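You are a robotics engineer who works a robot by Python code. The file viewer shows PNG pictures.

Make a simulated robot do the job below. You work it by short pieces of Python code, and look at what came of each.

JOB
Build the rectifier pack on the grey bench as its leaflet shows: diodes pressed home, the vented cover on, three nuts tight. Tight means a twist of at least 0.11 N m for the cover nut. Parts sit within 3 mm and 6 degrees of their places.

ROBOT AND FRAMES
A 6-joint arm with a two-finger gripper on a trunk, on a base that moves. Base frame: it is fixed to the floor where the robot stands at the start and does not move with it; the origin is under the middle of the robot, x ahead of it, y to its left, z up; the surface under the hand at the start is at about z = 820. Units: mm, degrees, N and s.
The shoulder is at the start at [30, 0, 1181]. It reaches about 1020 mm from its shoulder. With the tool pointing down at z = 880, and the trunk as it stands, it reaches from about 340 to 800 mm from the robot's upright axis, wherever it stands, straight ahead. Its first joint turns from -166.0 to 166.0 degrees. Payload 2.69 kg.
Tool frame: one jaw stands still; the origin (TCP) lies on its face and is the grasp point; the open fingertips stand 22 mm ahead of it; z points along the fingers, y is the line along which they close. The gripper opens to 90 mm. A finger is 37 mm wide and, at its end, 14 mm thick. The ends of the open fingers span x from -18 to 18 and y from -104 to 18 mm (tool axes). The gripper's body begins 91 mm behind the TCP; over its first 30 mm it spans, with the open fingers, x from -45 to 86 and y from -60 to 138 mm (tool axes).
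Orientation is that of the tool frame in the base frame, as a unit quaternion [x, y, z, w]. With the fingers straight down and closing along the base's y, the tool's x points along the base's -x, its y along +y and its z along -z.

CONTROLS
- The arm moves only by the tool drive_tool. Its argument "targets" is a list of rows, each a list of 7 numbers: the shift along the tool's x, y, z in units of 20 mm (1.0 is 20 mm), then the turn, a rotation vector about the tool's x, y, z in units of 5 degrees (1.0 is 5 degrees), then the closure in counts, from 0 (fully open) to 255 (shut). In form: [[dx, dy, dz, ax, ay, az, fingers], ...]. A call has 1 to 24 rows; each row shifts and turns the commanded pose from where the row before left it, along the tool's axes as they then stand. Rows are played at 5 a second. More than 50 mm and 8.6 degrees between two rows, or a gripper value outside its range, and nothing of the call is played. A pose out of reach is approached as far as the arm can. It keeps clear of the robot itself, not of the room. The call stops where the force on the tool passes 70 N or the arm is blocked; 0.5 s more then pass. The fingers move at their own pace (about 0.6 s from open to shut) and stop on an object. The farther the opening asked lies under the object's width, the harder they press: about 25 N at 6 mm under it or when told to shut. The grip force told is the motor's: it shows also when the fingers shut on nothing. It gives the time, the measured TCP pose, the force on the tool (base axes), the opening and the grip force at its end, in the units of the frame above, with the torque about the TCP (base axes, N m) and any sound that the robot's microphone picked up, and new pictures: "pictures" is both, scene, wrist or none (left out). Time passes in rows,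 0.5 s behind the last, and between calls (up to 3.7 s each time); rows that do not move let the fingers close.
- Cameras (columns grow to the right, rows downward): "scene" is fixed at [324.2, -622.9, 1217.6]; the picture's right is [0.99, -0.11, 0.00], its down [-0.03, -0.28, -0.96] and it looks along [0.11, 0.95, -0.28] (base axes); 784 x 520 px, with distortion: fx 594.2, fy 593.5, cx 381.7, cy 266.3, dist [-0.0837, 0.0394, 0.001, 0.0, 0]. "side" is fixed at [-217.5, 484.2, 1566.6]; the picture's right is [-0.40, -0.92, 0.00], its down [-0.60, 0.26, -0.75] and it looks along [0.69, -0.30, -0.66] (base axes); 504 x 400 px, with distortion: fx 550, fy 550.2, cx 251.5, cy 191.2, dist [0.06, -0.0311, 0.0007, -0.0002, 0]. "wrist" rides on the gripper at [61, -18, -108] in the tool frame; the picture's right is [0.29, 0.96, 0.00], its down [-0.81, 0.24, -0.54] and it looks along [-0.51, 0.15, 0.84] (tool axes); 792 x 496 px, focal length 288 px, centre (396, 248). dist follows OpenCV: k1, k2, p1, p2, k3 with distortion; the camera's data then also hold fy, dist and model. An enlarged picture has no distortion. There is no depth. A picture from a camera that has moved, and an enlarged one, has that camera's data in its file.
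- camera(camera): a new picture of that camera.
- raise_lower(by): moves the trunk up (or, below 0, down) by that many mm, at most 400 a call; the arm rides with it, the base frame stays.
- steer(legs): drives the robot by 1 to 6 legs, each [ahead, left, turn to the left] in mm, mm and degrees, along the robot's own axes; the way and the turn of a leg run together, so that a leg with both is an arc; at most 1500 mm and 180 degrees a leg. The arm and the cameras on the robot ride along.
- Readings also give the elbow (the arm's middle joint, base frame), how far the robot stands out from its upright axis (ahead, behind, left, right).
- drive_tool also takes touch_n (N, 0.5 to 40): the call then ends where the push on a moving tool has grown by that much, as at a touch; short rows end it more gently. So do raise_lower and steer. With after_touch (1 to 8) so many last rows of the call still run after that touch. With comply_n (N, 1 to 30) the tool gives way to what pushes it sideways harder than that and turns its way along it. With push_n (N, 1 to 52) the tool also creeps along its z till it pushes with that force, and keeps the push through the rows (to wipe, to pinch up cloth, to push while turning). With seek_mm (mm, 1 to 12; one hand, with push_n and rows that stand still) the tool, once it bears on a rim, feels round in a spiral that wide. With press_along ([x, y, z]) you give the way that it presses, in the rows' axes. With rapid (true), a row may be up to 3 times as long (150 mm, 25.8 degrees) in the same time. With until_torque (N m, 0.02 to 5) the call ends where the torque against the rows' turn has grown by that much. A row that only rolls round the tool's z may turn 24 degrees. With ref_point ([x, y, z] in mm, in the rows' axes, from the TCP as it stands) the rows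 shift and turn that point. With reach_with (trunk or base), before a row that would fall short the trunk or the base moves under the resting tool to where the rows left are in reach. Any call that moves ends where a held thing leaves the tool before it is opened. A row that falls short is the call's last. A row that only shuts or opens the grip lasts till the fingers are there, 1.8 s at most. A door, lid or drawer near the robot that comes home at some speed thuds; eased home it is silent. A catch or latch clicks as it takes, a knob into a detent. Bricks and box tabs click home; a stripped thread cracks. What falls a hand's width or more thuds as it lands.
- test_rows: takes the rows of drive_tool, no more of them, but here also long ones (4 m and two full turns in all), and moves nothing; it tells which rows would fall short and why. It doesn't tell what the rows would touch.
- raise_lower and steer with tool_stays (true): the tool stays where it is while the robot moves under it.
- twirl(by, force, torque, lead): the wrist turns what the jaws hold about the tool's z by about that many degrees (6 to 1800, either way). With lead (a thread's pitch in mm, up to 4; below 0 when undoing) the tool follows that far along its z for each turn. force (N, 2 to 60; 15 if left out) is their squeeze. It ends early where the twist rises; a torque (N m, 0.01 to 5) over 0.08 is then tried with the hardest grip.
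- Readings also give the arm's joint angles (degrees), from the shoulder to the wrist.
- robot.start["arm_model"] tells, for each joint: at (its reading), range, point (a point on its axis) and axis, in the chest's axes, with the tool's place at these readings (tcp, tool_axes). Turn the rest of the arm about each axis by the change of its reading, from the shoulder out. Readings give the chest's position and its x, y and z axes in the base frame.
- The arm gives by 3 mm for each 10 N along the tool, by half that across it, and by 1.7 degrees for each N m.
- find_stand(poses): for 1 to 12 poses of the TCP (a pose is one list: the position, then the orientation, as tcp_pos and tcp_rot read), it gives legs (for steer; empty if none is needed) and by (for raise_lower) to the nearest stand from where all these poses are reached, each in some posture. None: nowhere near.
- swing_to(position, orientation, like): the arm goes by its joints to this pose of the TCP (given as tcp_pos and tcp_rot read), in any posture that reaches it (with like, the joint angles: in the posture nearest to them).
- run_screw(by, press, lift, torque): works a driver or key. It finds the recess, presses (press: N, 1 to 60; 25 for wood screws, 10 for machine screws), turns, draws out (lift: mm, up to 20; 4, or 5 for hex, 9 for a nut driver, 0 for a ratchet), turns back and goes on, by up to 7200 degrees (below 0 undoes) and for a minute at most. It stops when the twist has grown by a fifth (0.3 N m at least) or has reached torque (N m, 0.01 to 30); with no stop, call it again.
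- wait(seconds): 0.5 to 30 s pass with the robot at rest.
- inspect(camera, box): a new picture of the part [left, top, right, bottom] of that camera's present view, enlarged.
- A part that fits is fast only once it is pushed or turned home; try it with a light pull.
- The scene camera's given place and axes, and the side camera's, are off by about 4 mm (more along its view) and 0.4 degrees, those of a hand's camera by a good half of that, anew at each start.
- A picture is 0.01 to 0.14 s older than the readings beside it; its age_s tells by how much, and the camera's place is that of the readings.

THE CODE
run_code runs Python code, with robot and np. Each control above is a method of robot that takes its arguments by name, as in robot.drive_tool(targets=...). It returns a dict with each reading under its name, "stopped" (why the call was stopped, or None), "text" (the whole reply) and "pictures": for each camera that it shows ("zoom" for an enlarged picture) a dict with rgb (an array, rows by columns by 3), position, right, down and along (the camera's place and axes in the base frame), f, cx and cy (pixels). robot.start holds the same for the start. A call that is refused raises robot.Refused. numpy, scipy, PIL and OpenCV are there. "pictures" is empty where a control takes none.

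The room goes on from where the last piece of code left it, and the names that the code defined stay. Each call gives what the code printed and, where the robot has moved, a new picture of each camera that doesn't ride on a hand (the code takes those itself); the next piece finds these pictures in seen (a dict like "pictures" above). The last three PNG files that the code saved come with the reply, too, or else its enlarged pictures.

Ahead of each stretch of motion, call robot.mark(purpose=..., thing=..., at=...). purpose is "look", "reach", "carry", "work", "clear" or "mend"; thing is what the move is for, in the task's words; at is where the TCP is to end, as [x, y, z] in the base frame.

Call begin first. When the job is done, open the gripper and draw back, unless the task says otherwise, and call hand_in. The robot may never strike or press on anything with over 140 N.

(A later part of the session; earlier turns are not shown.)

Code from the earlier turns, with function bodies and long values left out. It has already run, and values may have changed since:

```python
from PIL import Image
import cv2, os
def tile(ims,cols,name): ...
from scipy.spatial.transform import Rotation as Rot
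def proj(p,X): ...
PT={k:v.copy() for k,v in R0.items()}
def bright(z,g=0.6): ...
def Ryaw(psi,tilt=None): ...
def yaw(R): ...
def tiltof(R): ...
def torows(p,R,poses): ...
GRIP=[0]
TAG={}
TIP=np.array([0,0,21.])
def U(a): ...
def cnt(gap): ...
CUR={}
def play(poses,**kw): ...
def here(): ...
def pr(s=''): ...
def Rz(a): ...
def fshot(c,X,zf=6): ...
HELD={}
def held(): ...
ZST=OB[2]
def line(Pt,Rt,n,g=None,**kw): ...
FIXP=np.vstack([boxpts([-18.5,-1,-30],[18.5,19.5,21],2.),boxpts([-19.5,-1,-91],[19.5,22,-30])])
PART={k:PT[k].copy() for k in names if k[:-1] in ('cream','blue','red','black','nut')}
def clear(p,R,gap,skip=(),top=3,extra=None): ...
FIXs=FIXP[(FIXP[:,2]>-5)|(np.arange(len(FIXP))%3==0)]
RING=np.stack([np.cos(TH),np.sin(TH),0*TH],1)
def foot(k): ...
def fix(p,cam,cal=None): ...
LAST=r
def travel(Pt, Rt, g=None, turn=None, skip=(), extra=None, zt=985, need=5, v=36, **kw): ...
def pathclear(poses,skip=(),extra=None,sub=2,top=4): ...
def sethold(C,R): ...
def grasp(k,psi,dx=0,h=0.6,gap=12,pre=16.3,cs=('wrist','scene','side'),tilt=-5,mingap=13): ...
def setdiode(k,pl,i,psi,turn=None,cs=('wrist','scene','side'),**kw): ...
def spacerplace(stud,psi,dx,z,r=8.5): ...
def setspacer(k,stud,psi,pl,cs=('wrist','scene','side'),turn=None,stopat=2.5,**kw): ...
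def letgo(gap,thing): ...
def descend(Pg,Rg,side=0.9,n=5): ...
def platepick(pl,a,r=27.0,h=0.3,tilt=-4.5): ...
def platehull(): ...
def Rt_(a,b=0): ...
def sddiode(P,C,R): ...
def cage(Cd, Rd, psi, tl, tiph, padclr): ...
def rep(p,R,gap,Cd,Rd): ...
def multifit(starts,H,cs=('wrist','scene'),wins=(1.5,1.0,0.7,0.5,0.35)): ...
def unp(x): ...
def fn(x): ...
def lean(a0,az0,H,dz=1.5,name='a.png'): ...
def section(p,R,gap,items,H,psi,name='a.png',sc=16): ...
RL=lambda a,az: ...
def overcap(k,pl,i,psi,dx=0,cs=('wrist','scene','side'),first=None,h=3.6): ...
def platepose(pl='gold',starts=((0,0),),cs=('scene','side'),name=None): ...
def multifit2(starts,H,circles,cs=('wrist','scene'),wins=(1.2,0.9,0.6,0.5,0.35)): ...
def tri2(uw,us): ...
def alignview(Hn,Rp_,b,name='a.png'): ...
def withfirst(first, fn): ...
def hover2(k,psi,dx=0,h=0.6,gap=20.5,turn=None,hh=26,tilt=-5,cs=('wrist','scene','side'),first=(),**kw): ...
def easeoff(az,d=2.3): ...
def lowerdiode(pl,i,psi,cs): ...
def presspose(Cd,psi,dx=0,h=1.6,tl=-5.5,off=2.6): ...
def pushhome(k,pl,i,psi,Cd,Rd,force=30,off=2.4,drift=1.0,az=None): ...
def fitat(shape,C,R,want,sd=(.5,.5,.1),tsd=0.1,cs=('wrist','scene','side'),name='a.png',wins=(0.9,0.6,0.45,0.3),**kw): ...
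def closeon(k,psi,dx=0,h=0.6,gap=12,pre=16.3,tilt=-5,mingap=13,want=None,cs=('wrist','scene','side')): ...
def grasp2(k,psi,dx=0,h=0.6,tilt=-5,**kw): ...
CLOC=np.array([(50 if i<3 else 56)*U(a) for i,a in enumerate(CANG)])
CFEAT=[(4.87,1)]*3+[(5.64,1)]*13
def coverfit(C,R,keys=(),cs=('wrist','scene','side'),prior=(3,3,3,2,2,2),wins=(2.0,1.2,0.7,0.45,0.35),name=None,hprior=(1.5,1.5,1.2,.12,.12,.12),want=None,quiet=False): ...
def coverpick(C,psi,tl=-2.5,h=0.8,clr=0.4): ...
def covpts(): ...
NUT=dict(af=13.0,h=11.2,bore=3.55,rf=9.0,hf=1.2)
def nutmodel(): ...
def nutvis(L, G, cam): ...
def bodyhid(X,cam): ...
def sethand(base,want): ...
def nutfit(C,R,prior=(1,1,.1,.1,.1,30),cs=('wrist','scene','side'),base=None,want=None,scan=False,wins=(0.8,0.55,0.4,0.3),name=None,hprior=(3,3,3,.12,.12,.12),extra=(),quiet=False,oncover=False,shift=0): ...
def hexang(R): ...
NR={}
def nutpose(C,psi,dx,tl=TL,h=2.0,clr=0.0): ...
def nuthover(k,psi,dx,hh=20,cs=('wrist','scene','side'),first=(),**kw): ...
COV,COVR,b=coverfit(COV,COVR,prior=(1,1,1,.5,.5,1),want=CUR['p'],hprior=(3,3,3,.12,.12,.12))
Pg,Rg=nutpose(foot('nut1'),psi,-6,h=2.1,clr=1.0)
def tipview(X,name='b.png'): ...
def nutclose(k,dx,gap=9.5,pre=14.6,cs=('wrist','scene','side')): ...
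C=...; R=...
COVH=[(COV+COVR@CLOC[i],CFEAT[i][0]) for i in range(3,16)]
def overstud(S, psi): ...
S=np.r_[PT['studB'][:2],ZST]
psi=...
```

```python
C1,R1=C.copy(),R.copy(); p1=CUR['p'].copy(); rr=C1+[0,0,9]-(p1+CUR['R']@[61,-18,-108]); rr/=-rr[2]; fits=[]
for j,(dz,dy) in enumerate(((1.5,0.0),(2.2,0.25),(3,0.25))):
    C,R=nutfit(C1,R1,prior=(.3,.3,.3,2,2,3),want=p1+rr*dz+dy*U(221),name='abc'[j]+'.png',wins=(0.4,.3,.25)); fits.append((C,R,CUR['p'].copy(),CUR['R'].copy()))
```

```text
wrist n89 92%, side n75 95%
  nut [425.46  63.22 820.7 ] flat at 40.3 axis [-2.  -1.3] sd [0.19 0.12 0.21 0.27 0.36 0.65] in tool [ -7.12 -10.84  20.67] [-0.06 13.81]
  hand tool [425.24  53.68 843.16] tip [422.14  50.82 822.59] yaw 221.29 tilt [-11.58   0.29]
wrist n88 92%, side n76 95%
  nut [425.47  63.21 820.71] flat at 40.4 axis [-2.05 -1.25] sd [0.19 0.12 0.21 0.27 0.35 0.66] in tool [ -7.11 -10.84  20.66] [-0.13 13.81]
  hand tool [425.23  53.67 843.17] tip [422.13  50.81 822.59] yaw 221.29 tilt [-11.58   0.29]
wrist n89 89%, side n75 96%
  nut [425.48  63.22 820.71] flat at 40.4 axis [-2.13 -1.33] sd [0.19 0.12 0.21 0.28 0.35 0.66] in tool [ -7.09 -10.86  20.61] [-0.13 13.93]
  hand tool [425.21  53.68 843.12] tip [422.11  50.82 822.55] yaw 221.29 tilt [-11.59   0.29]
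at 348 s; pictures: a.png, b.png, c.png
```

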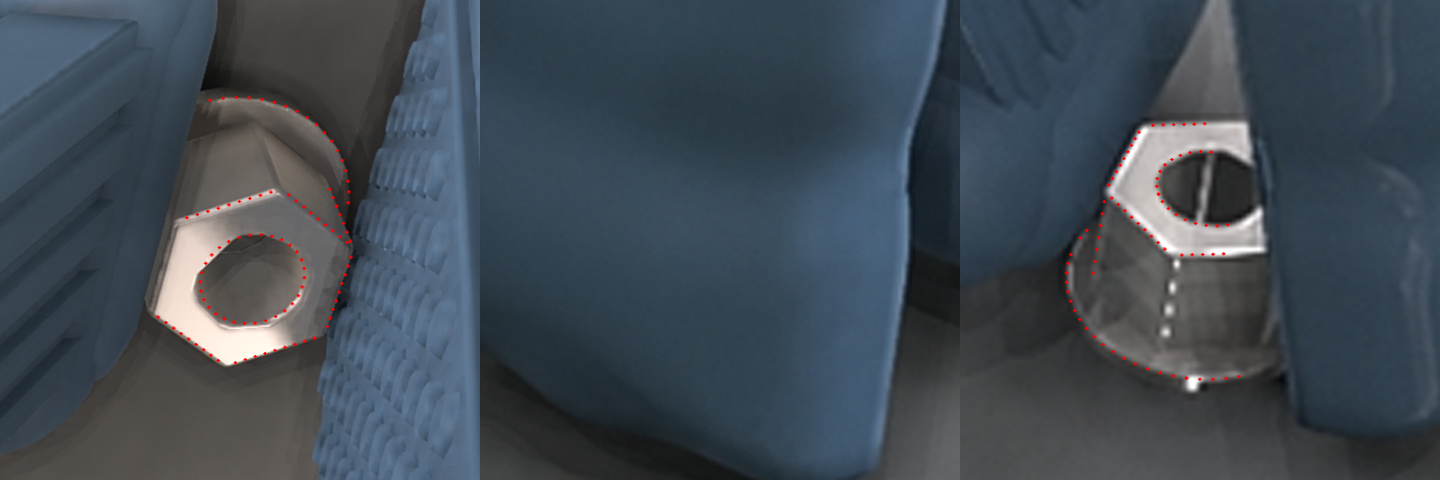

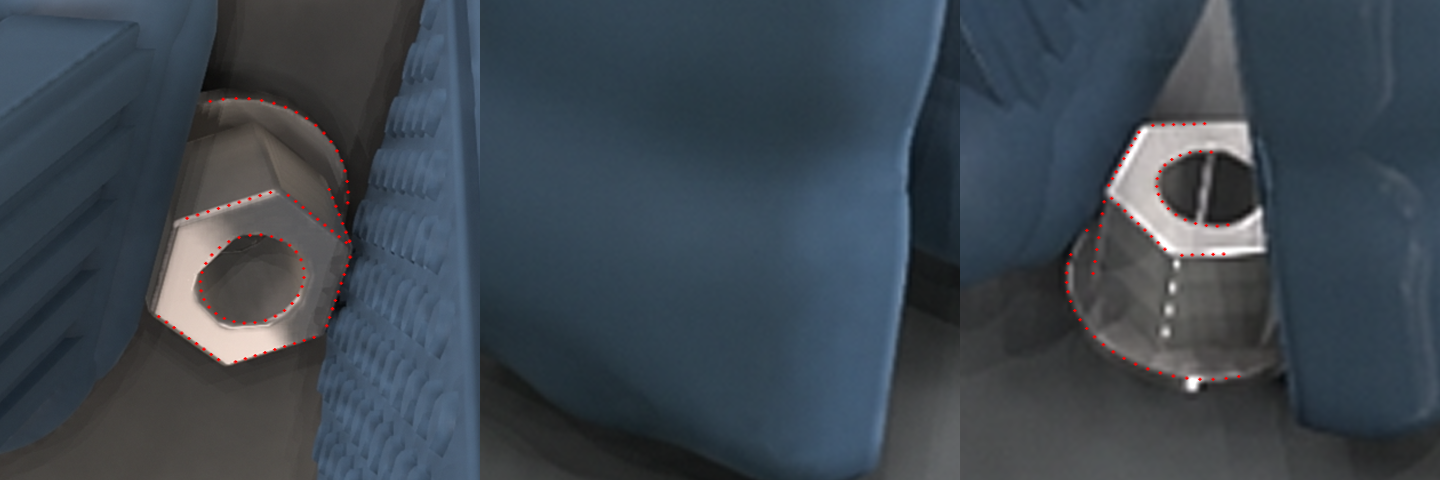

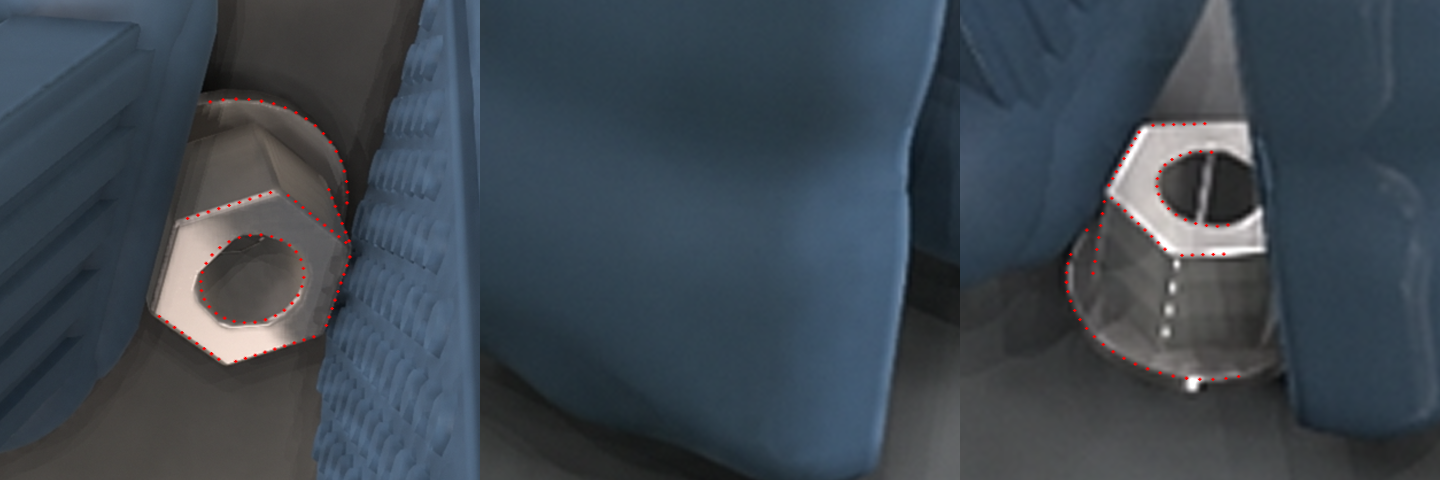

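```python
def nutpts(): return HELD['c']+np.vstack([RING[::6]*r_+[0,0,z] for r_,z in ((9,0),(4,0),(7.5,11))])@HELD['R'].T
def heldfit(name='a.png',shift=0,prior=(1.5,1.5,1.5,1,1,2),cs=('wrist','scene','side')):
    # first the hand from the cover's holes, then the nut
    C_,R_,base=coverfit(COV,COVR,prior=(.15,.15,.1,.05,.05,.15),want=CUR['p'],cs=('wrist',),wins=(3,2,1.2,.7,.45),hprior=(4,4,4,.12,.12,.12),quiet=True)
    C,R=nutfit(*held(),prior=prior,base=base,extra=COVH,oncover=True,name=name,hprior=(.5,.5,.5,.12,.12,.12),shift=shift,cs=cs); return C,R
def nutbring(k,stud,psi,hi=7):
    S=np.r_[PT['stud'+stud][:2],ZST]; Pl,Rt=overstud(S,psi)
    poses=travel(Pl+[0,0,hi],Rt,skip=(k,),extra=nutpts(),v=27,zt=990)
    robot.mark(purpose='carry',thing='cover nut',at=Pl.tolist()); r=play(poses); assert not r['stopped'] and r['finger_gap']>11.5
    PART.pop(k); C,R=heldfit(); sethold(C,R); print('  error',C-S); return C,R
C,R,p_,R_=fits[0]; CUR.update(p=p_,R=R_); sethold(C,R)
C,R=nutbring('nut1','B',228)
```

```text
9 rows (0.5, 0) [(7.0, 8, 'held', 'studB'), (8.6, 8, 'jaw', 'knob'), (10.7, 8, 'fix', 'studB'), (13.4, 8, 'jaw', 'studB')]
t 349.9 tcp [375.4 151.7 976.3] yaw 227.97 tilt [-14.48  -0.22] F [0.1, -0.4, -0.6] T [0.04, 0.0, -0.03] gap 13.3 grip 21.0 stopped None q [-27.0, 27.5, 0.0, 125.1, -7.5, 41.2, -104.6]
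wrist n90 88%, side n38 47%, holes n183 97%
  nut [372.21 159.61 954.98] flat at 46.6 axis [ 0.82 -0.3 ] sd [0.09 0.06 0.07 0.38 0.42 0.81] in tool [ -6.83 -11.    19.94] [ 0.49 14.11]
  hand tool [373.59 150.78 977.01] tip [369.95 146.94 956.69] yaw 227.89 tilt [-14.59  -0.33]
  error [1.13 1.68 7.82]
at 350 s; pictures: scene, side, a.png
```

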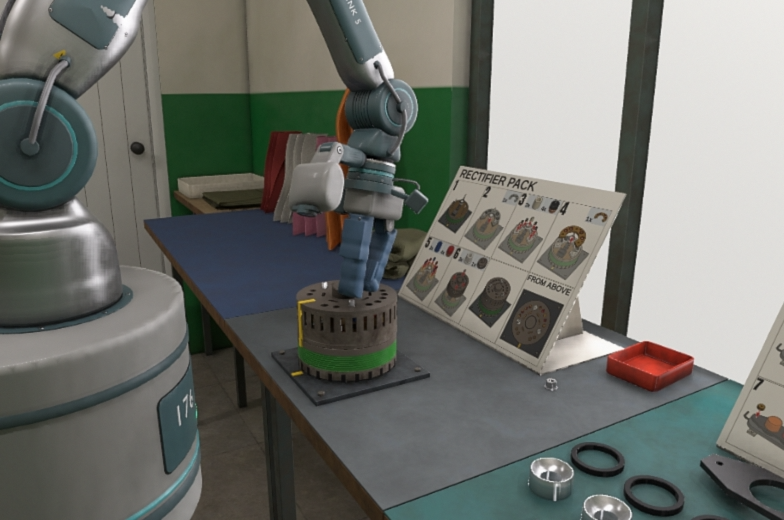

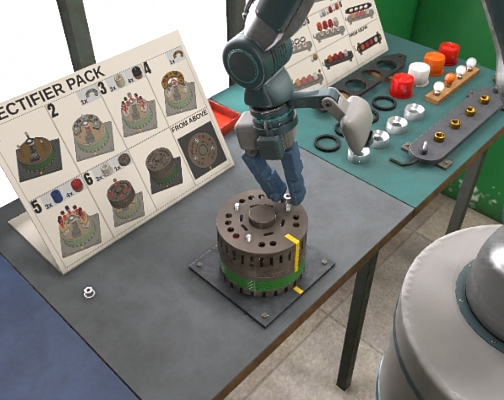

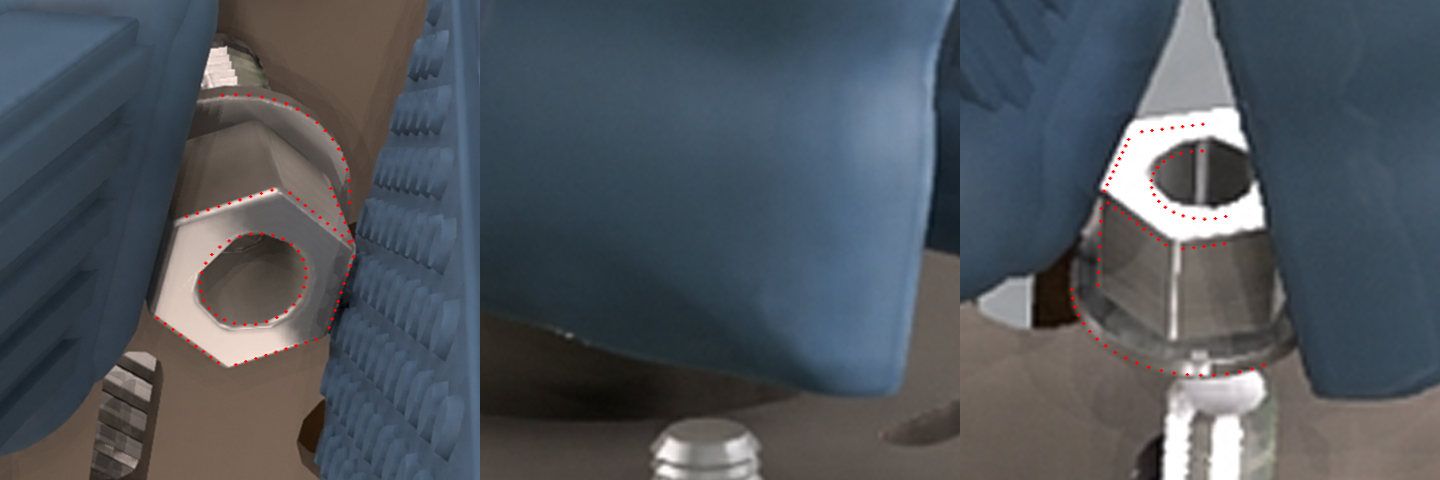

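```python
HELD['c']=HELD['c']+np.array([0.55,-0.05,-1.0])
C,R=heldfit(); sethold(C,R); print('  error',C-S)
```

```text
wrist n92 79%, side n67 78%, holes n182 98%
  nut [372.67 159.4  955.7 ] flat at 47.3 axis [0.5  0.27] sd [0.08 0.06 0.06 0.31 0.35 0.7 ] in tool [ -6.39 -11.04  19.3 ] [-0.09 13.86]
  hand tool [373.55 150.71 977.12] tip [369.94 146.87 956.79] yaw 227.86 tilt [-14.53  -0.29]
  error [1.59 1.48 8.54]
at 350 s; pictures: a.png
```

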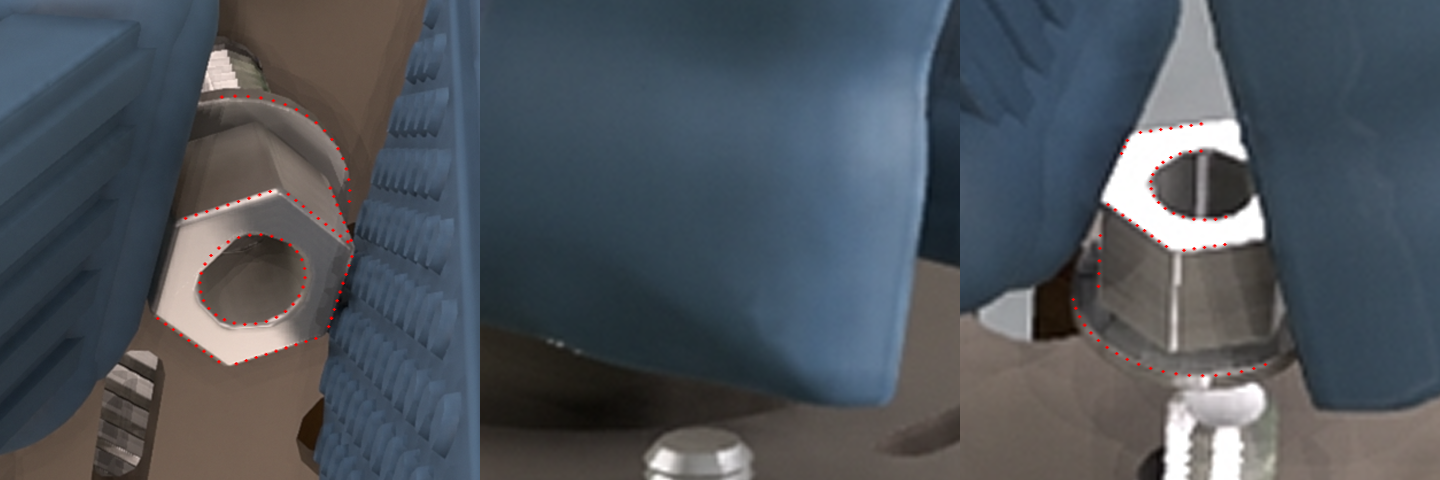

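```python
def nutset(stud,psi):
    S=np.r_[PT['stud'+stud][:2],ZST]
    r=line(*overstud(S+[0,0,2.5],psi),3); C,R=heldfit(); sethold(C,R); d=S-C; print('  error',-d); assert np.hypot(*d[:2])<1.6 and 0.8<-d[2]<4.5
    p,Rt=CUR['p'],CUR['R']; hs=np.r_[0.4,np.arange(1.2,-d[2]+5,0.8)]
    r=play([(p+[d[0],d[1],-h],Rt,GRIP[0]) for h in hs],touch_n=3.5); CUR['p']=p+d-[0,0,0.5 if r['stopped'] else 4.5]
    C,R=heldfit(name='b.png'); sethold(C,R); print('  error',C-S); return C,R
C,R=nutset('B',228)
```

```text
t 350.9 tcp [372.9 150.6 971.5] yaw 228.07 tilt [-13.85   0.14] F [0.4, 0.1, -0.8] T [0.02, -0.01, 0.01] gap 13.3 grip 21.7 stopped None q [-27.0, 27.6, 0.0, 126.1, -8.0, 39.2, -104.4]
wrist n97 80%, side n61 84%, holes n180 98%
  nut [371.07 157.77 949.87] flat at 48.0 axis [-0.17  0.03] sd [0.08 0.06 0.06 0.29 0.35 0.73] in tool [ -6.4  -11.03  19.31] [-0.11 13.74]
  hand tool [371.75 148.96 971.25] tip [368.43 145.22 950.86] yaw 228.20 tilt [-13.78   0.03]
  error [-0.01 -0.15  2.71]
t 353.3 tcp [373.6 150.9 965.5] yaw 228.35 tilt [-13.89  -0.  ] F [0.7, -0.4, 1.3] T [-0.04, 0.03, 0.0] gap 13.3 grip 21.7 stopped stopped in row 9: the force on the tool changed by as much as was asked; the commanded pose now lies on the row's line, as far along as the tool got q [-27.1, 28.5, 0.0, 126.1, -8.2, 38.6, -104.2]
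  > stopped in row 9: the force on the tool changed by as much as was asked; the commanded pose now lies on the row's line, as far along as the tool got
wrist n95 77%, side n68 88%, holes n168 99%
  nut [371.   157.84 943.56] flat at 47.9 axis [0.06 0.04] sd [0.08 0.05 0.05 0.29 0.35 0.67] in tool [ -6.34 -11.05  19.66] [ 0.08 13.8 ]
  hand tool [371.74 149.18 965.32] tip [368.37 145.38 944.94] yaw 228.22 tilt [-14.     0.06]
  error [-0.08 -0.09 -3.6 ]
at 353 s; pictures: scene, side, a.png, b.png
```

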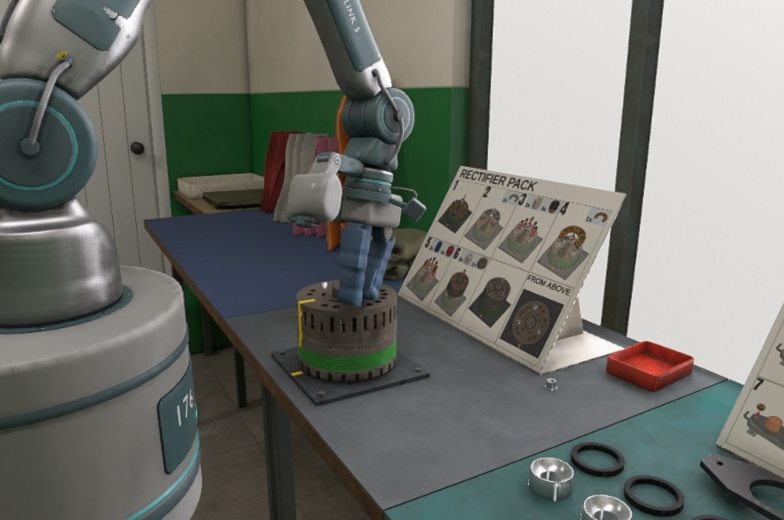

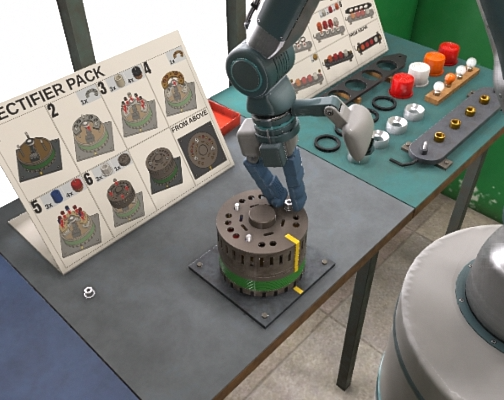

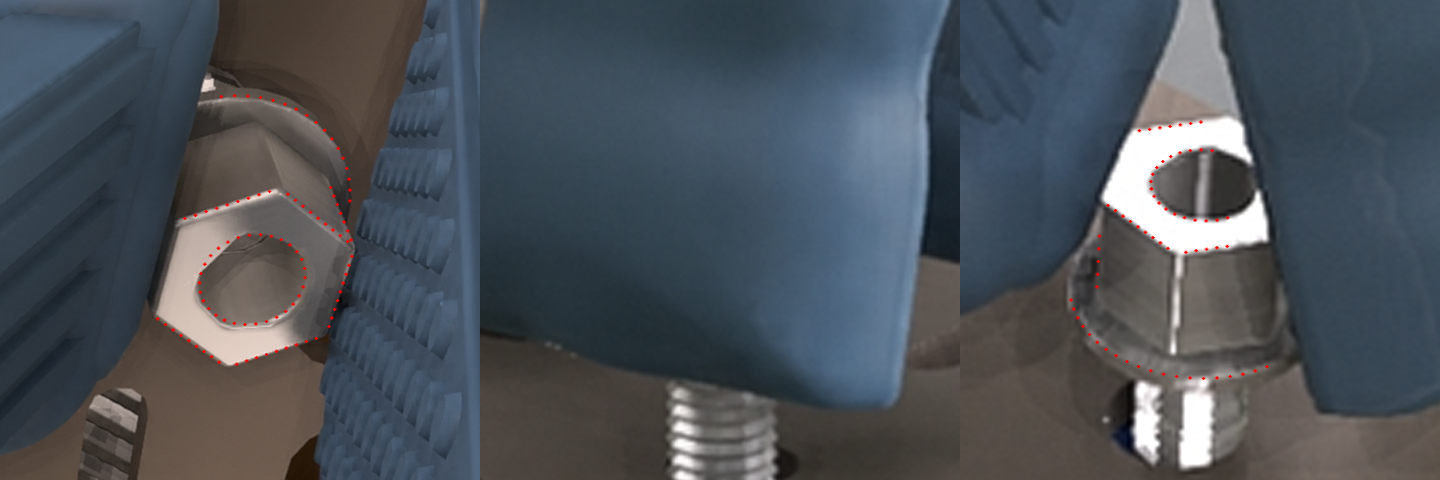

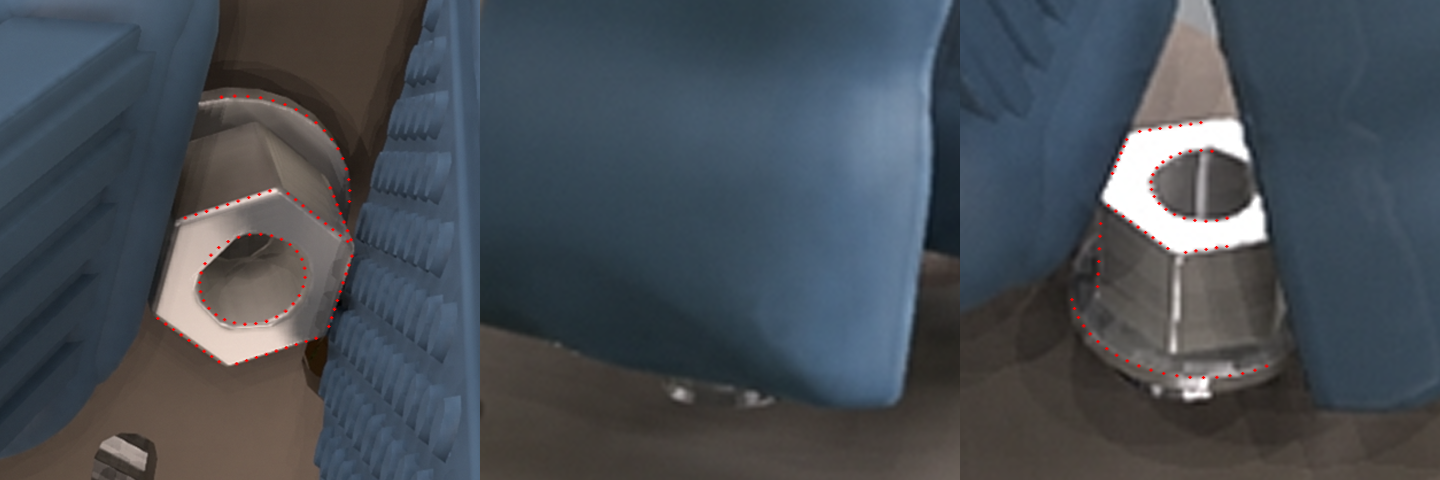

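```python
p_,Rt=CUR['p'],CUR['R']; ims=[]
def fsec(z,y0=-1.3,ys=9.5,ym=18.0,w=16.7):
    xs=np.linspace(-w,w,15); back=np.stack([xs,ys+(ym-ys)*(1-(xs/w)**2),0*xs+z],1)
    side=np.array([[s*w,y_,z] for s in (-1,1) for y_ in np.linspace(y0,ys,5)]); return np.vstack([back,side])
for c in ('scene','side'):
    X=p_+Rt@[0,8,8]; z=fshot(c,X,6); q=fix(z,c); u,v=proj(q,X)[0]; half=30*z['pxmm']; up=780/(2*half)
    im=cv2.warpAffine(bright(z,.6)['rgb'],np.float32([[up,0,390-u*up],[0,up,390-v*up]]),(780,780),flags=cv2.INTER_CUBIC)
    for zz,col in ((17,(255,255,0)),(11,(0,255,0)),(3,(255,0,0))):
        for m in (proj(q,p_+fsec(zz)@Rt.T)-[u,v])*up+390: cv2.circle(im,(int(m[0]),int(m[1])),2,col,-1)
    ims.append(im)
tile(ims,2,'a.png')
```

```text
at 353 s; pictures: a.png
```

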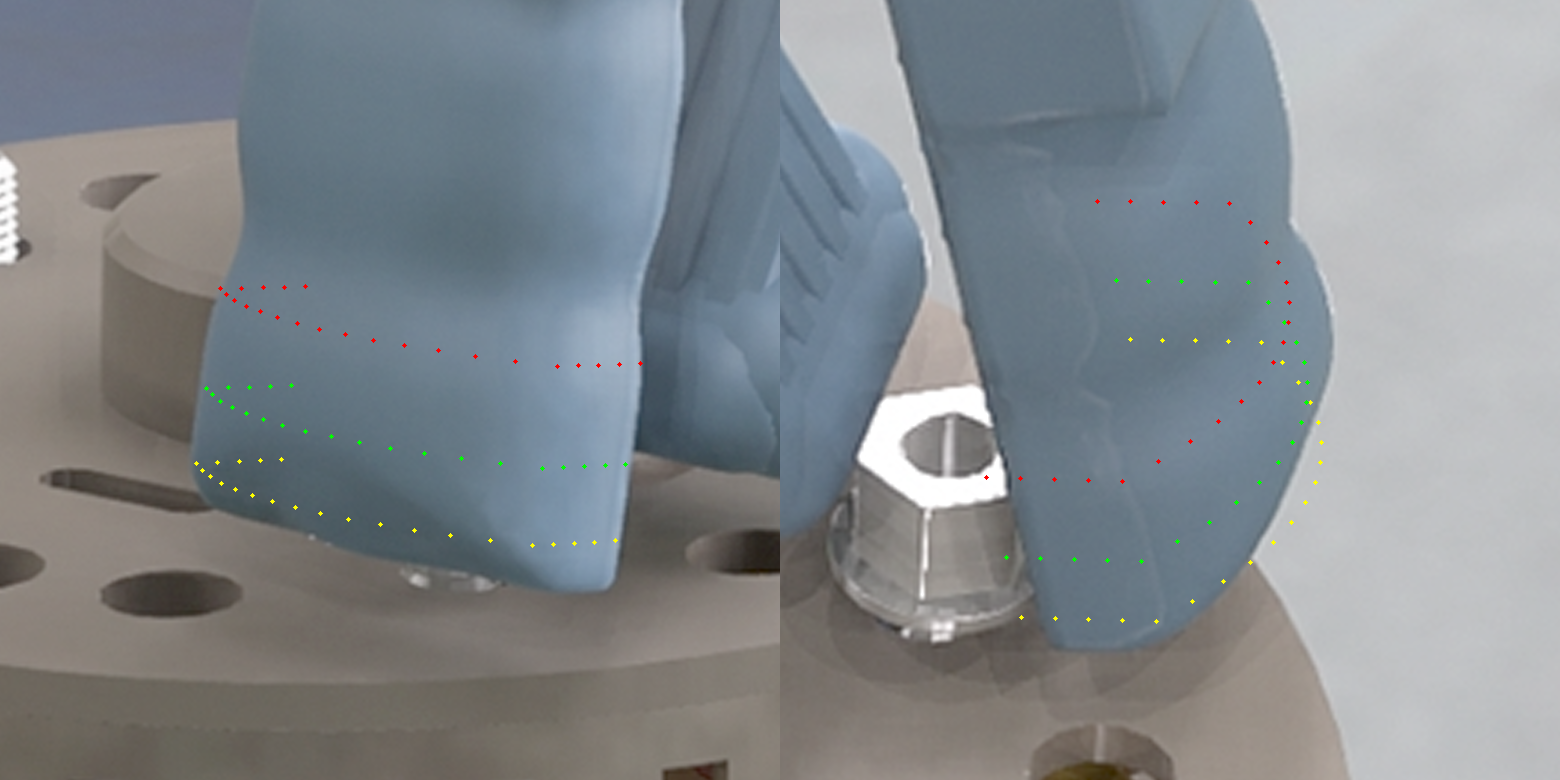

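```python
FIXP0,FIXs0=FIXP.copy(),FIXs.copy()
low=np.vstack([fsec(z,ys=np.interp(z,[-5,17,21],[10.5,10.5,8]),ym=np.interp(z,[-5,12,17,21],[19.7,19.7,17.3,13]),w=17.3) for z in np.arange(-5,21.1,2)]+[np.array([[x,-1.3,z] for x in np.arange(-17,17.1,2) for z in np.arange(-5,21.1,2)])])
FIXP=np.vstack([FIXP0[FIXP0[:,2]<-5],low]); FIXs=np.vstack([FIXs0[FIXs0[:,2]<-5],np.repeat(low,2,0)])
def about(p,R,S,a,dz=0):
    Q=Rz(a); return np.r_[S[:2],0]+Q@(p-np.r_[S[:2],0])+[0,0,dz],Q@R
def prof(total,step=8.4):
    n=int(np.ceil(abs(total)/step+0.9)); w=np.r_[0.55,np.ones(n-2),0.55] if n>2 else np.ones(n); return total*np.cumsum(w)/w.sum()
def axtorque(r,S):
    F=np.array(r['contact_force']); T=np.array(r['wrist_torque']); d=(CUR['p']-S)/1000; return T[2]+d[0]*F[1]-d[1]*F[0]
print([k for k in LAST.keys()])
S=np.r_[PT['studB'][:2],ZST]; p,R=CUR['p'],CUR['R']
print([(round(yaw(R)-a),clear(*about(p,R,S,-a),13.3,('studB','bearing'),1)[0][:3:2]) for a in range(0,181,15)])
poses=[(*about(p,R,S,-a,-a/360*1.25),GRIP[0]) for a in prof(110)]
t=robot.test_rows(targets=torows(p,R,poses))['text']; print(t); assert 'every row is in reach' in t
robot.mark(purpose='work',thing='cover nut',at=poses[-1][0].tolist())
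r=play(poses,until_torque=0.25)
if r['stopped']: here()
C,R=heldfit(); sethold(C,R); print('  error',C-S,'axis torque %.3f'%axtorque(r,S),'off aim',CUR['p']-poses[-1][0])
```

```text
['stopped', 'text', 't', 'tcp_pos', 'tcp_rot', 'contact_force', 'wrist_torque', 'finger_gap', 'grasp_force', 'joint angles', 'elbow', "joints allow a turn about the tool's z of", 'trunk travel left (down, up)', 'robot x, y, heading', 'stands out', 'chest position', 'chest axes', 'stopped in row 9', 'pictures']
[(228, (3.6, 'knob')), (213, (6.0, 'cover')), (198, (6.0, 'cover')), (183, (6.0, 'cover')), (168, (6.0, 'cover')), (153, (6.0, 'cover')), (138, (6.0, 'cover')), (123, (5.3, 'knob')), (108, (4.0, 'knob')), (93, (2.7, 'knob')), (78, (1.2, 'knob')), (63, (-0.0, 'knob')), (48, (-1.8, 'knob'))]
every row is in reach
t 356.4 tcp [364.5 160.9 965.5] yaw 117.88 tilt [-14.07  -0.06] F [2.3, -5.0, -3.6] T [-0.03, 0.06, -0.05] gap 11.8 grip 14.4 stopped None q [-17.0, 24.7, 0.0, 134.6, 31.8, 26.7, -40.1]
wrist n61 74%, holes n294 98%
  nut [373.53 158.9  943.44] flat at 57.1 axis [0.7  1.22] sd [0.21 0.41 0.64 0.58 0.47 1.1 ] in tool [ -6.06 -10.82  19.48] [-1.33 14.56]
  hand tool [365.42 161.18 964.94] tip [363.1  165.68 944.56] yaw 117.84 tilt [-13.98  -0.14]
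  error [ 2.45  0.97 -3.72] axis torque -0.029 off aim [2.78 0.87 0.  ]
at 356 s; pictures: scene, side, a.png
```

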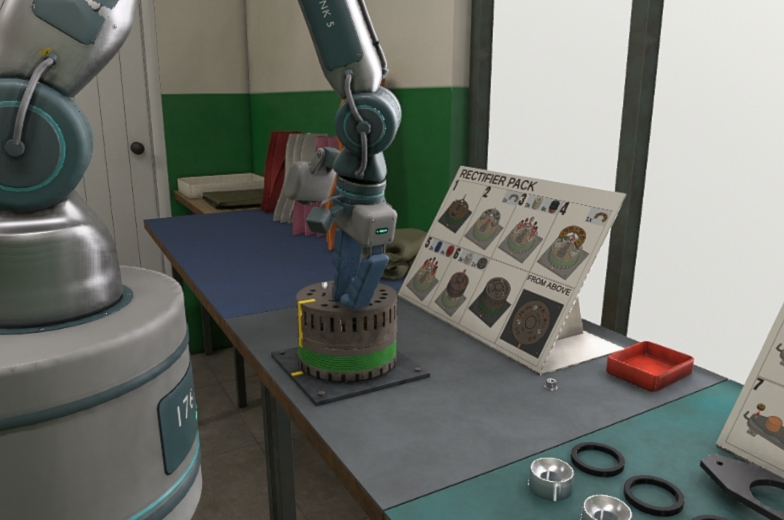

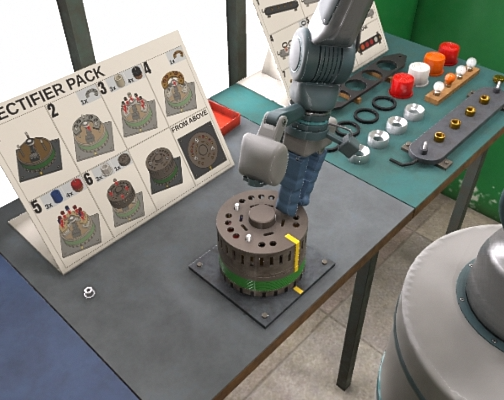

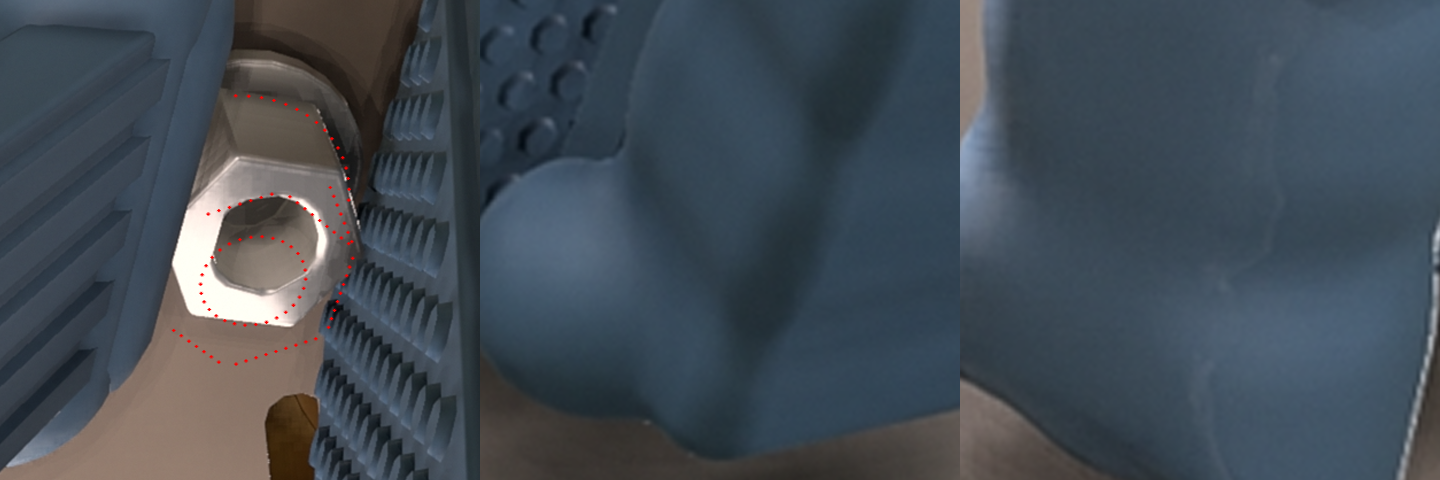

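```python
def studfit(stud,z,ang,scan=True,name='a.png',zs=(0,),cs=('wrist','scene','side'),quiet=False):
    C_,R_,base=coverfit(COV,COVR,prior=(.15,.15,.1,.05,.05,.15),want=CUR['p'],cs=('wrist',),wins=(3,2,1.2,.7,.45),hprior=(4,4,4,.12,.12,.12),quiet=True)
    best=None; T0=TAG[base['tag']].copy()
    for dz in zs:
        TAG[base['tag']]=T0.copy()
        C,R=nutfit(np.r_[PT['stud'+stud][:2],z+dz],Rz(ang),prior=(.12,.12,1.5,.3,.3,5),base=base,extra=COVH,oncover=True,name='c0.png',hprior=(.3,.3,.3,.1,.1,.1),scan=scan,cs=cs,quiet=quiet or len(zs)>1)
        sc=sum(n*f for n,f in CUR['inl'].values())
        if len(zs)>1 and not quiet: print('  try',dz,'z %.2f ang %.1f score %.0f'%(C[2],hexang(R)%60,sc))
        if best is None or sc>best[0]: best=(sc,C,R,CUR['p'].copy(),CUR['R'].copy(),Image.open('c0.png').copy(),dict(CUR['inl']))
    CUR.update(p=best[3],R=best[4],inl=best[6]); best[5].save(name); return best[1],best[2]
C,R=studfit('B',943.2,0,zs=(-1.2,-0.6,0,0.6)); print(C,hexang(R)%60,(C-CUR['p'])@CUR['R']); pr('hand')
print(LAST["joints allow a turn about the tool's z of"],LAST['trunk travel left (down, up)'],LAST['chest position'])
```

```text
try -1.2 z 943.21 ang 24.1 score 72
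  try -0.6 z 943.18 ang 25.8 score 75
  try 0 z 943.14 ang 25.5 score 78
  try 0.6 z 943.17 ang 25.7 score 78
[371.02 157.94 943.14] 25.546451979583217 [ -3.38 -10.57  19.83]
hand tool [365.43 161.17 964.93] tip [363.11 165.68 944.56] yaw 117.84 tilt [-13.98  -0.13]
[210.0, -130.0] [-250.0, 290.0] [4.3, -0.7, 1179.7]
at 356 s; pictures: c0.png, a.png
```

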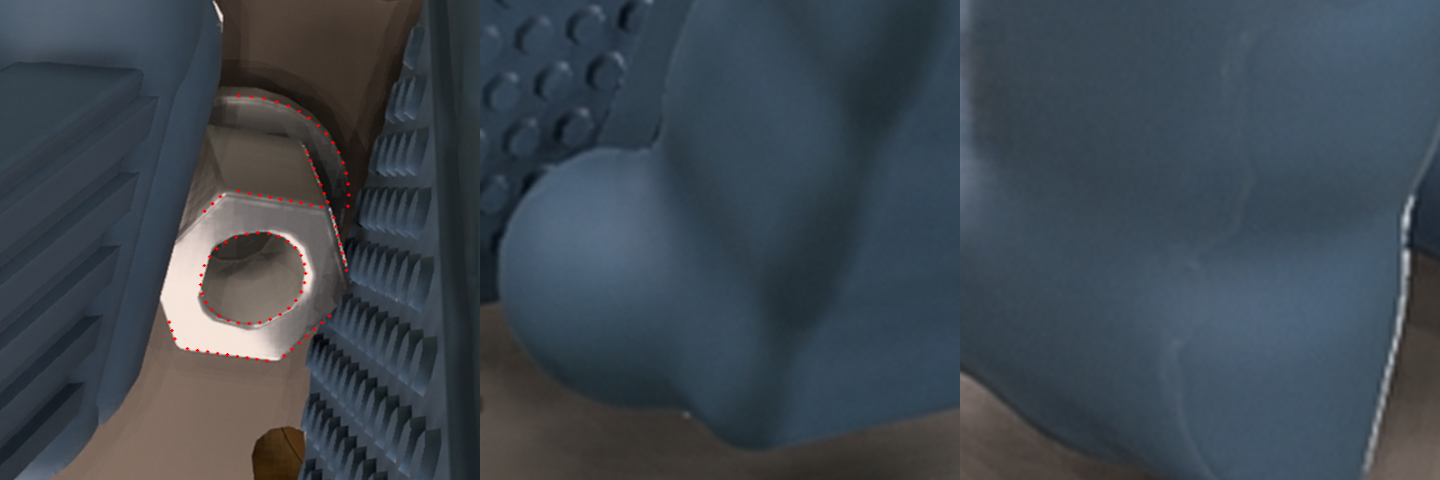

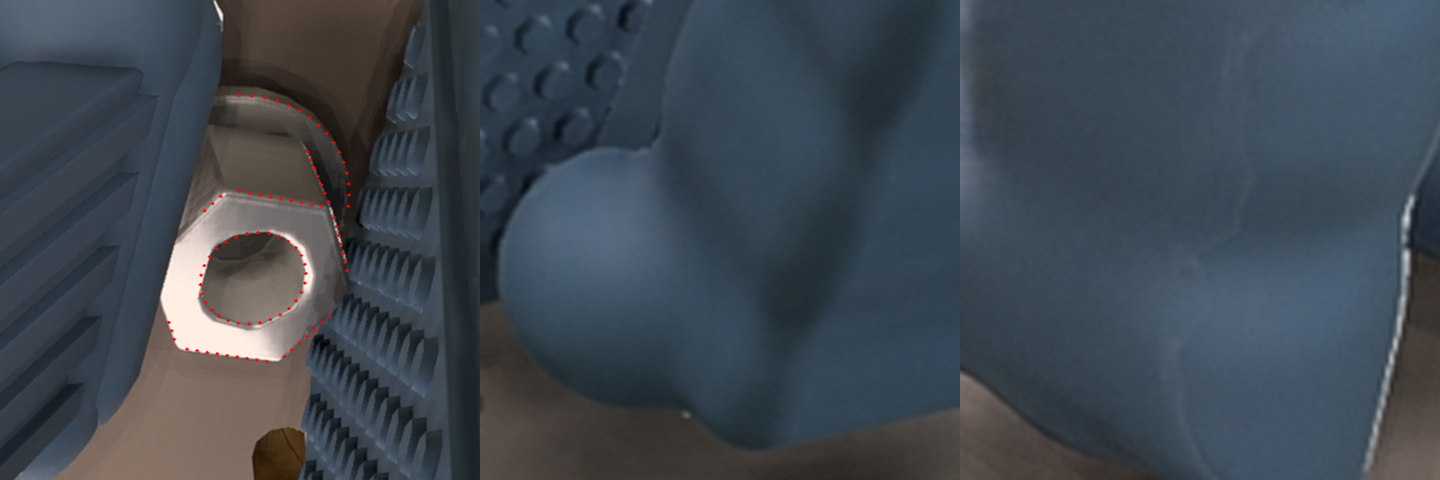

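```python
DEL=np.array([-1.35,1.16,0.]); NS={'B':dict(z=943.15,ang=25.5,turned=142.)}; TLOG=[]
def playd(poses,**kw):
    # as play(), for a hand whose true TCP sits DEL off the commanded one
    keep=CUR['p']; CUR['p']=keep-CUR['R']@DEL
    r=play([(q-Q@DEL,Q,g) for q,Q,g in poses],**kw); CUR['p']=poses[-1][0] if not r['stopped'] else keep; return r
def params(p,R,C):
    psi=yaw(R); tl=tiltof(R)[0]; T=p+R@TIP-C; h=T[2]; return np.array([psi,-T@U(psi+90),tl,h,T@U(psi)-7.75-(11-h)*np.tan(np.radians(-tl))])
def topose(C,v): return nutpose(C,v[0],v[1],tl=v[2],h=v[3],clr=v[4])
def nfoot(stud): return np.r_[PT['stud'+stud][:2],NS[stud]['z']]
GOPEN=cnt(18); TLS=-13.; HS=1.9
def backrows(stud,turn,dx,clr=2.1):
    C=nfoot(stud); v0=params(CUR['p'],CUR['R'],C); v0[4]=max(v0[4],0); v1=np.array([v0[0]+turn,dx,TLS,HS+0.2,clr]); va=v0.copy(); va[3]=max(va[3],HS)+0.3; va[4]=clr
    poses=[(CUR['p'],CUR['R'],GOPEN),(*topose(C,(v0+va)/2),GOPEN),(*topose(C,va),GOPEN)]
    for s in prof(turn)/turn: poses.append((*topose(C,va+(v1-va)*s+[0,0,0,0.8*np.sin(np.pi*s),0]),GOPEN))
    return poses
def look(stud,scan=9,quiet=True):
    aim=CUR['p'].copy(); n=NS[stud]; C,R=studfit(stud,n['z'],n['ang'],scan=scan,quiet=quiet)
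    a=hexang(R); da=(a-n['ang']+30)%60-30; print('  nut z %.2f (thought %.2f) ang %.1f (%+.1f)'%(C[2],n['z'],a%60,da),{k:(v[0],round(v[1],2)) for k,v in CUR['inl'].items()},'hand off aim',CUR['p']-aim)
    return C,a,da,CUR['p']-aim
print('now',params(CUR['p'],CUR['R'],nfoot('B')))
for turn,dx in ((117.7,-8),(117.7,-9),(117.7,-10)):
    P_=backrows('B',turn,dx); print(turn,dx,pathclear(P_,('studB','bearing'),top=3), 'seated:',clear(*topose(np.r_[PT['studB'][:2],938.55],[235.5,dx,TLS,HS,2.1]),17.5,('studB','bearing','cover'),1),clear(*topose(np.r_[PT['studB'][:2],938.55],[115.5,dx,TLS,HS,2.1]),17.5,('studB','bearing','cover'),1))
```

```text
now [117.84  -3.43 -13.98   1.41   0.45]
117.7 -8 [(1.9, 17, 'jaw', 'knob'), (3.0, 2, 'fix', 'knob'), (3.8, 0, 'jaw', 'cover')] seated: [(1.5, 'jaw', 'knob')] [(4.5, 'fix', 'knob')]
117.7 -9 [(2.7, 17, 'jaw', 'knob'), (3.0, 2, 'fix', 'knob'), (3.8, 0, 'jaw', 'cover')] seated: [(2.3, 'jaw', 'knob')] [(5.0, 'fix', 'knob')]
117.7 -10 [(3.0, 2, 'fix', 'knob'), (3.4, 17, 'jaw', 'knob'), (3.8, 0, 'jaw', 'cover')] seated: [(3.1, 'jaw', 'knob')] [(5.5, 'fix', 'knob')]
at 356 s; pictures: none, as the robot has not moved
```

```python
poses=backrows('B',117.7,-9.5)
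t=robot.test_rows(targets=torows(CUR['p'],CUR['R'],poses))['text']; assert 'every row is in reach' in t,t
robot.mark(purpose='work',thing='cover nut',at=poses[-1][0].tolist())
r=playd(poses)
C,a,da,e=look('B',scan=True); print(params(CUR['p'],CUR['R'],C))
```

```text
t 361.4 tcp [376.8 149.7 965.8] yaw 236.06 tilt [-13.11  -0.08] F [-0.3, -0.1, 0.4] T [-0.03, 0.01, 0.03] gap 16.7 grip 0.2 stopped None q [-27.4, 28.0, 0.0, 126.7, -10.4, 37.2, -109.7]
  nut z 943.36 (thought 943.15) ang 30.9 (+5.4) {'wrist': (101, np.float64(0.81)), 'side': (105, np.float64(0.89))} hand off aim [0.31 0.87 0.58]
[236.01  -9.2  -13.19   2.49   1.31]
at 361 s; pictures: scene, side, c0.png, a.png
```

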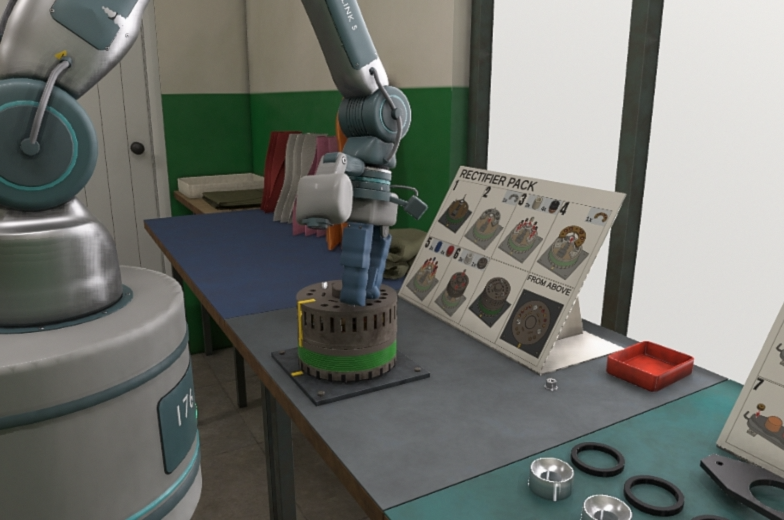

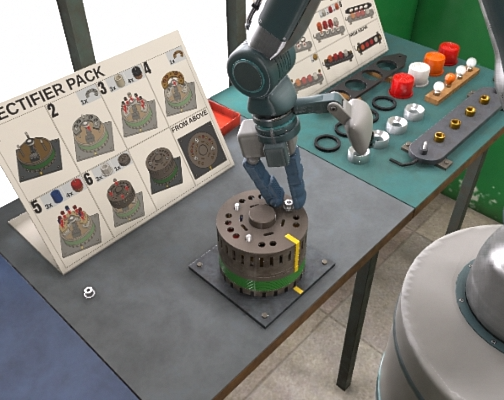

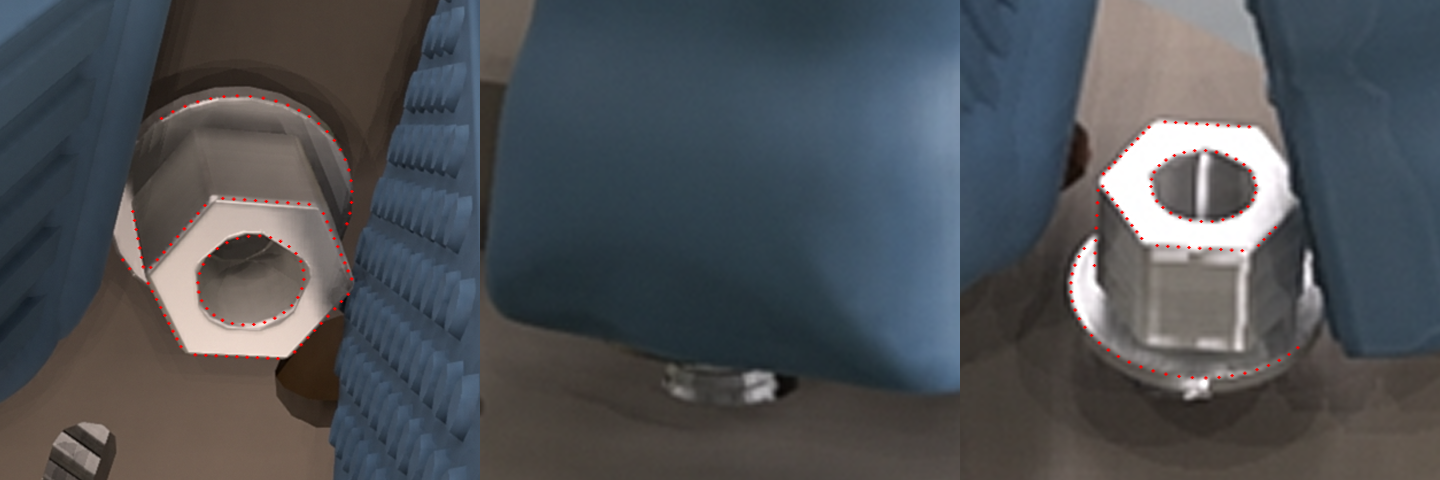

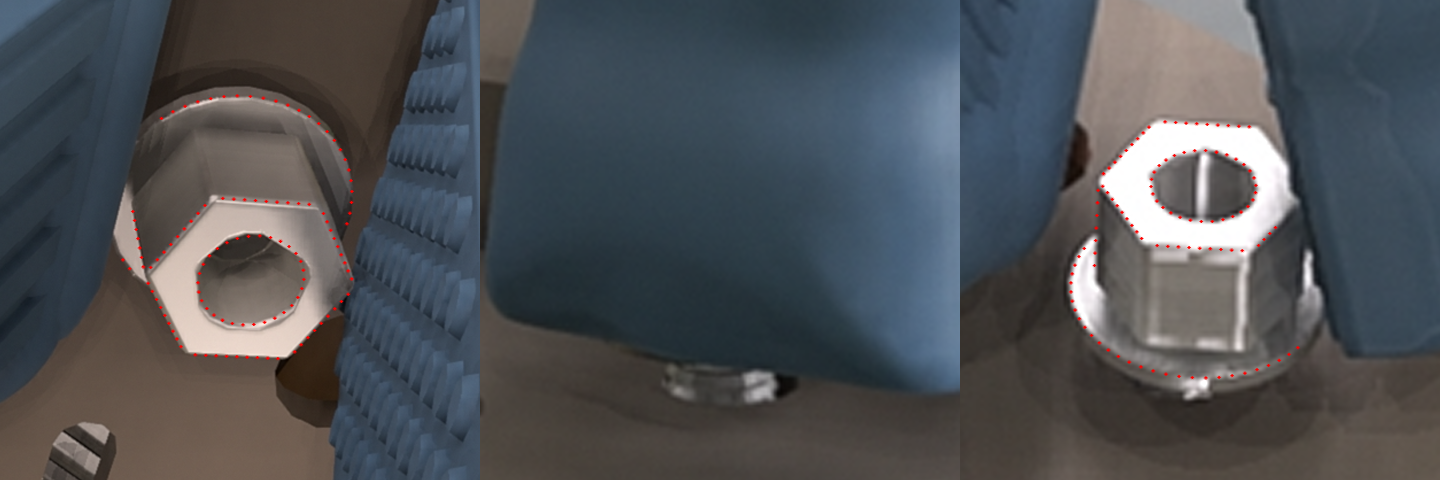

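```python
PITCH=1.25
def turnrows(stud,total,gap=9.3,step=8.4):
    C=nfoot(stud); v0=params(CUR['p'],CUR['R'],C); v=v0.copy(); v[3]=HS; v[4]=0.1; g=cnt(gap)
    poses=[(*topose(C,v),GRIP[0]),(*topose(C,v),g),(*topose(C,v),g)]
    for a in prof(total,step): poses.append((*topose(C-[0,0,a/360*PITCH],v-[a,0,0,0,0]),g))
    return poses
def turnstroke(stud,total,guard=0.2,gap=9.3,quiet=True):
    n=NS[stud]; y0=yaw(CUR['R']); pre=(y0-30-n['ang']+30)%60-30   # closing brings the nut's flats to the pad
    poses=turnrows(stud,total,gap); robot.mark(purpose='work',thing='cover nut',at=poses[-1][0].tolist())
    r=playd(poses,until_torque=guard)
    if r['stopped']:
        yr=yaw(Rot.from_quat(r['tcp_rot']).as_matrix()); j=int(np.argmin([abs((yaw(Q)-yr+180)%360-180) for q,Q,g in poses])); CUR.update(p=poses[j][0],R=poses[j][1])
    done=(y0-yaw(Rot.from_quat(r['tcp_rot']).as_matrix())+100)%360-100-pre
    n['ang']-=done; n['turned']+=done; n['z']-=done/360*PITCH
    C,a,da,e=look(stud,quiet=quiet); T=axtorque(r,C); print('  turned %.0f, axis torque %.3f'%(n['turned'],T),params(CUR['p'],CUR['R'],nfoot(stud))); return r,C,a,da,e,T
NS['B'].update(z=943.33,ang=30.9,turned=137.)
r,C,a,da,e,T=turnstroke('B',128)
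```

```text
t 365.9 tcp [360.7 159.3 964.1] yaw 107.77 tilt [-12.82  -0.49] F [2.9, -2.4, 0.0] T [-0.01, -0.02, -0.04] gap 11.2 grip 13.9 stopped None q [-17.6, 23.3, 0.0, 137.2, 35.1, 22.8, -33.0]
  nut z 942.73 (thought 942.87) ang 17.7 (-0.1) {'wrist': (71, np.float64(0.86))} hand off aim [0.01 0.24 0.02]
  turned 270, axis torque -0.022 [107.79  -9.   -12.9    1.91   0.24]
at 366 s; pictures: scene, side, c0.png, a.png
```

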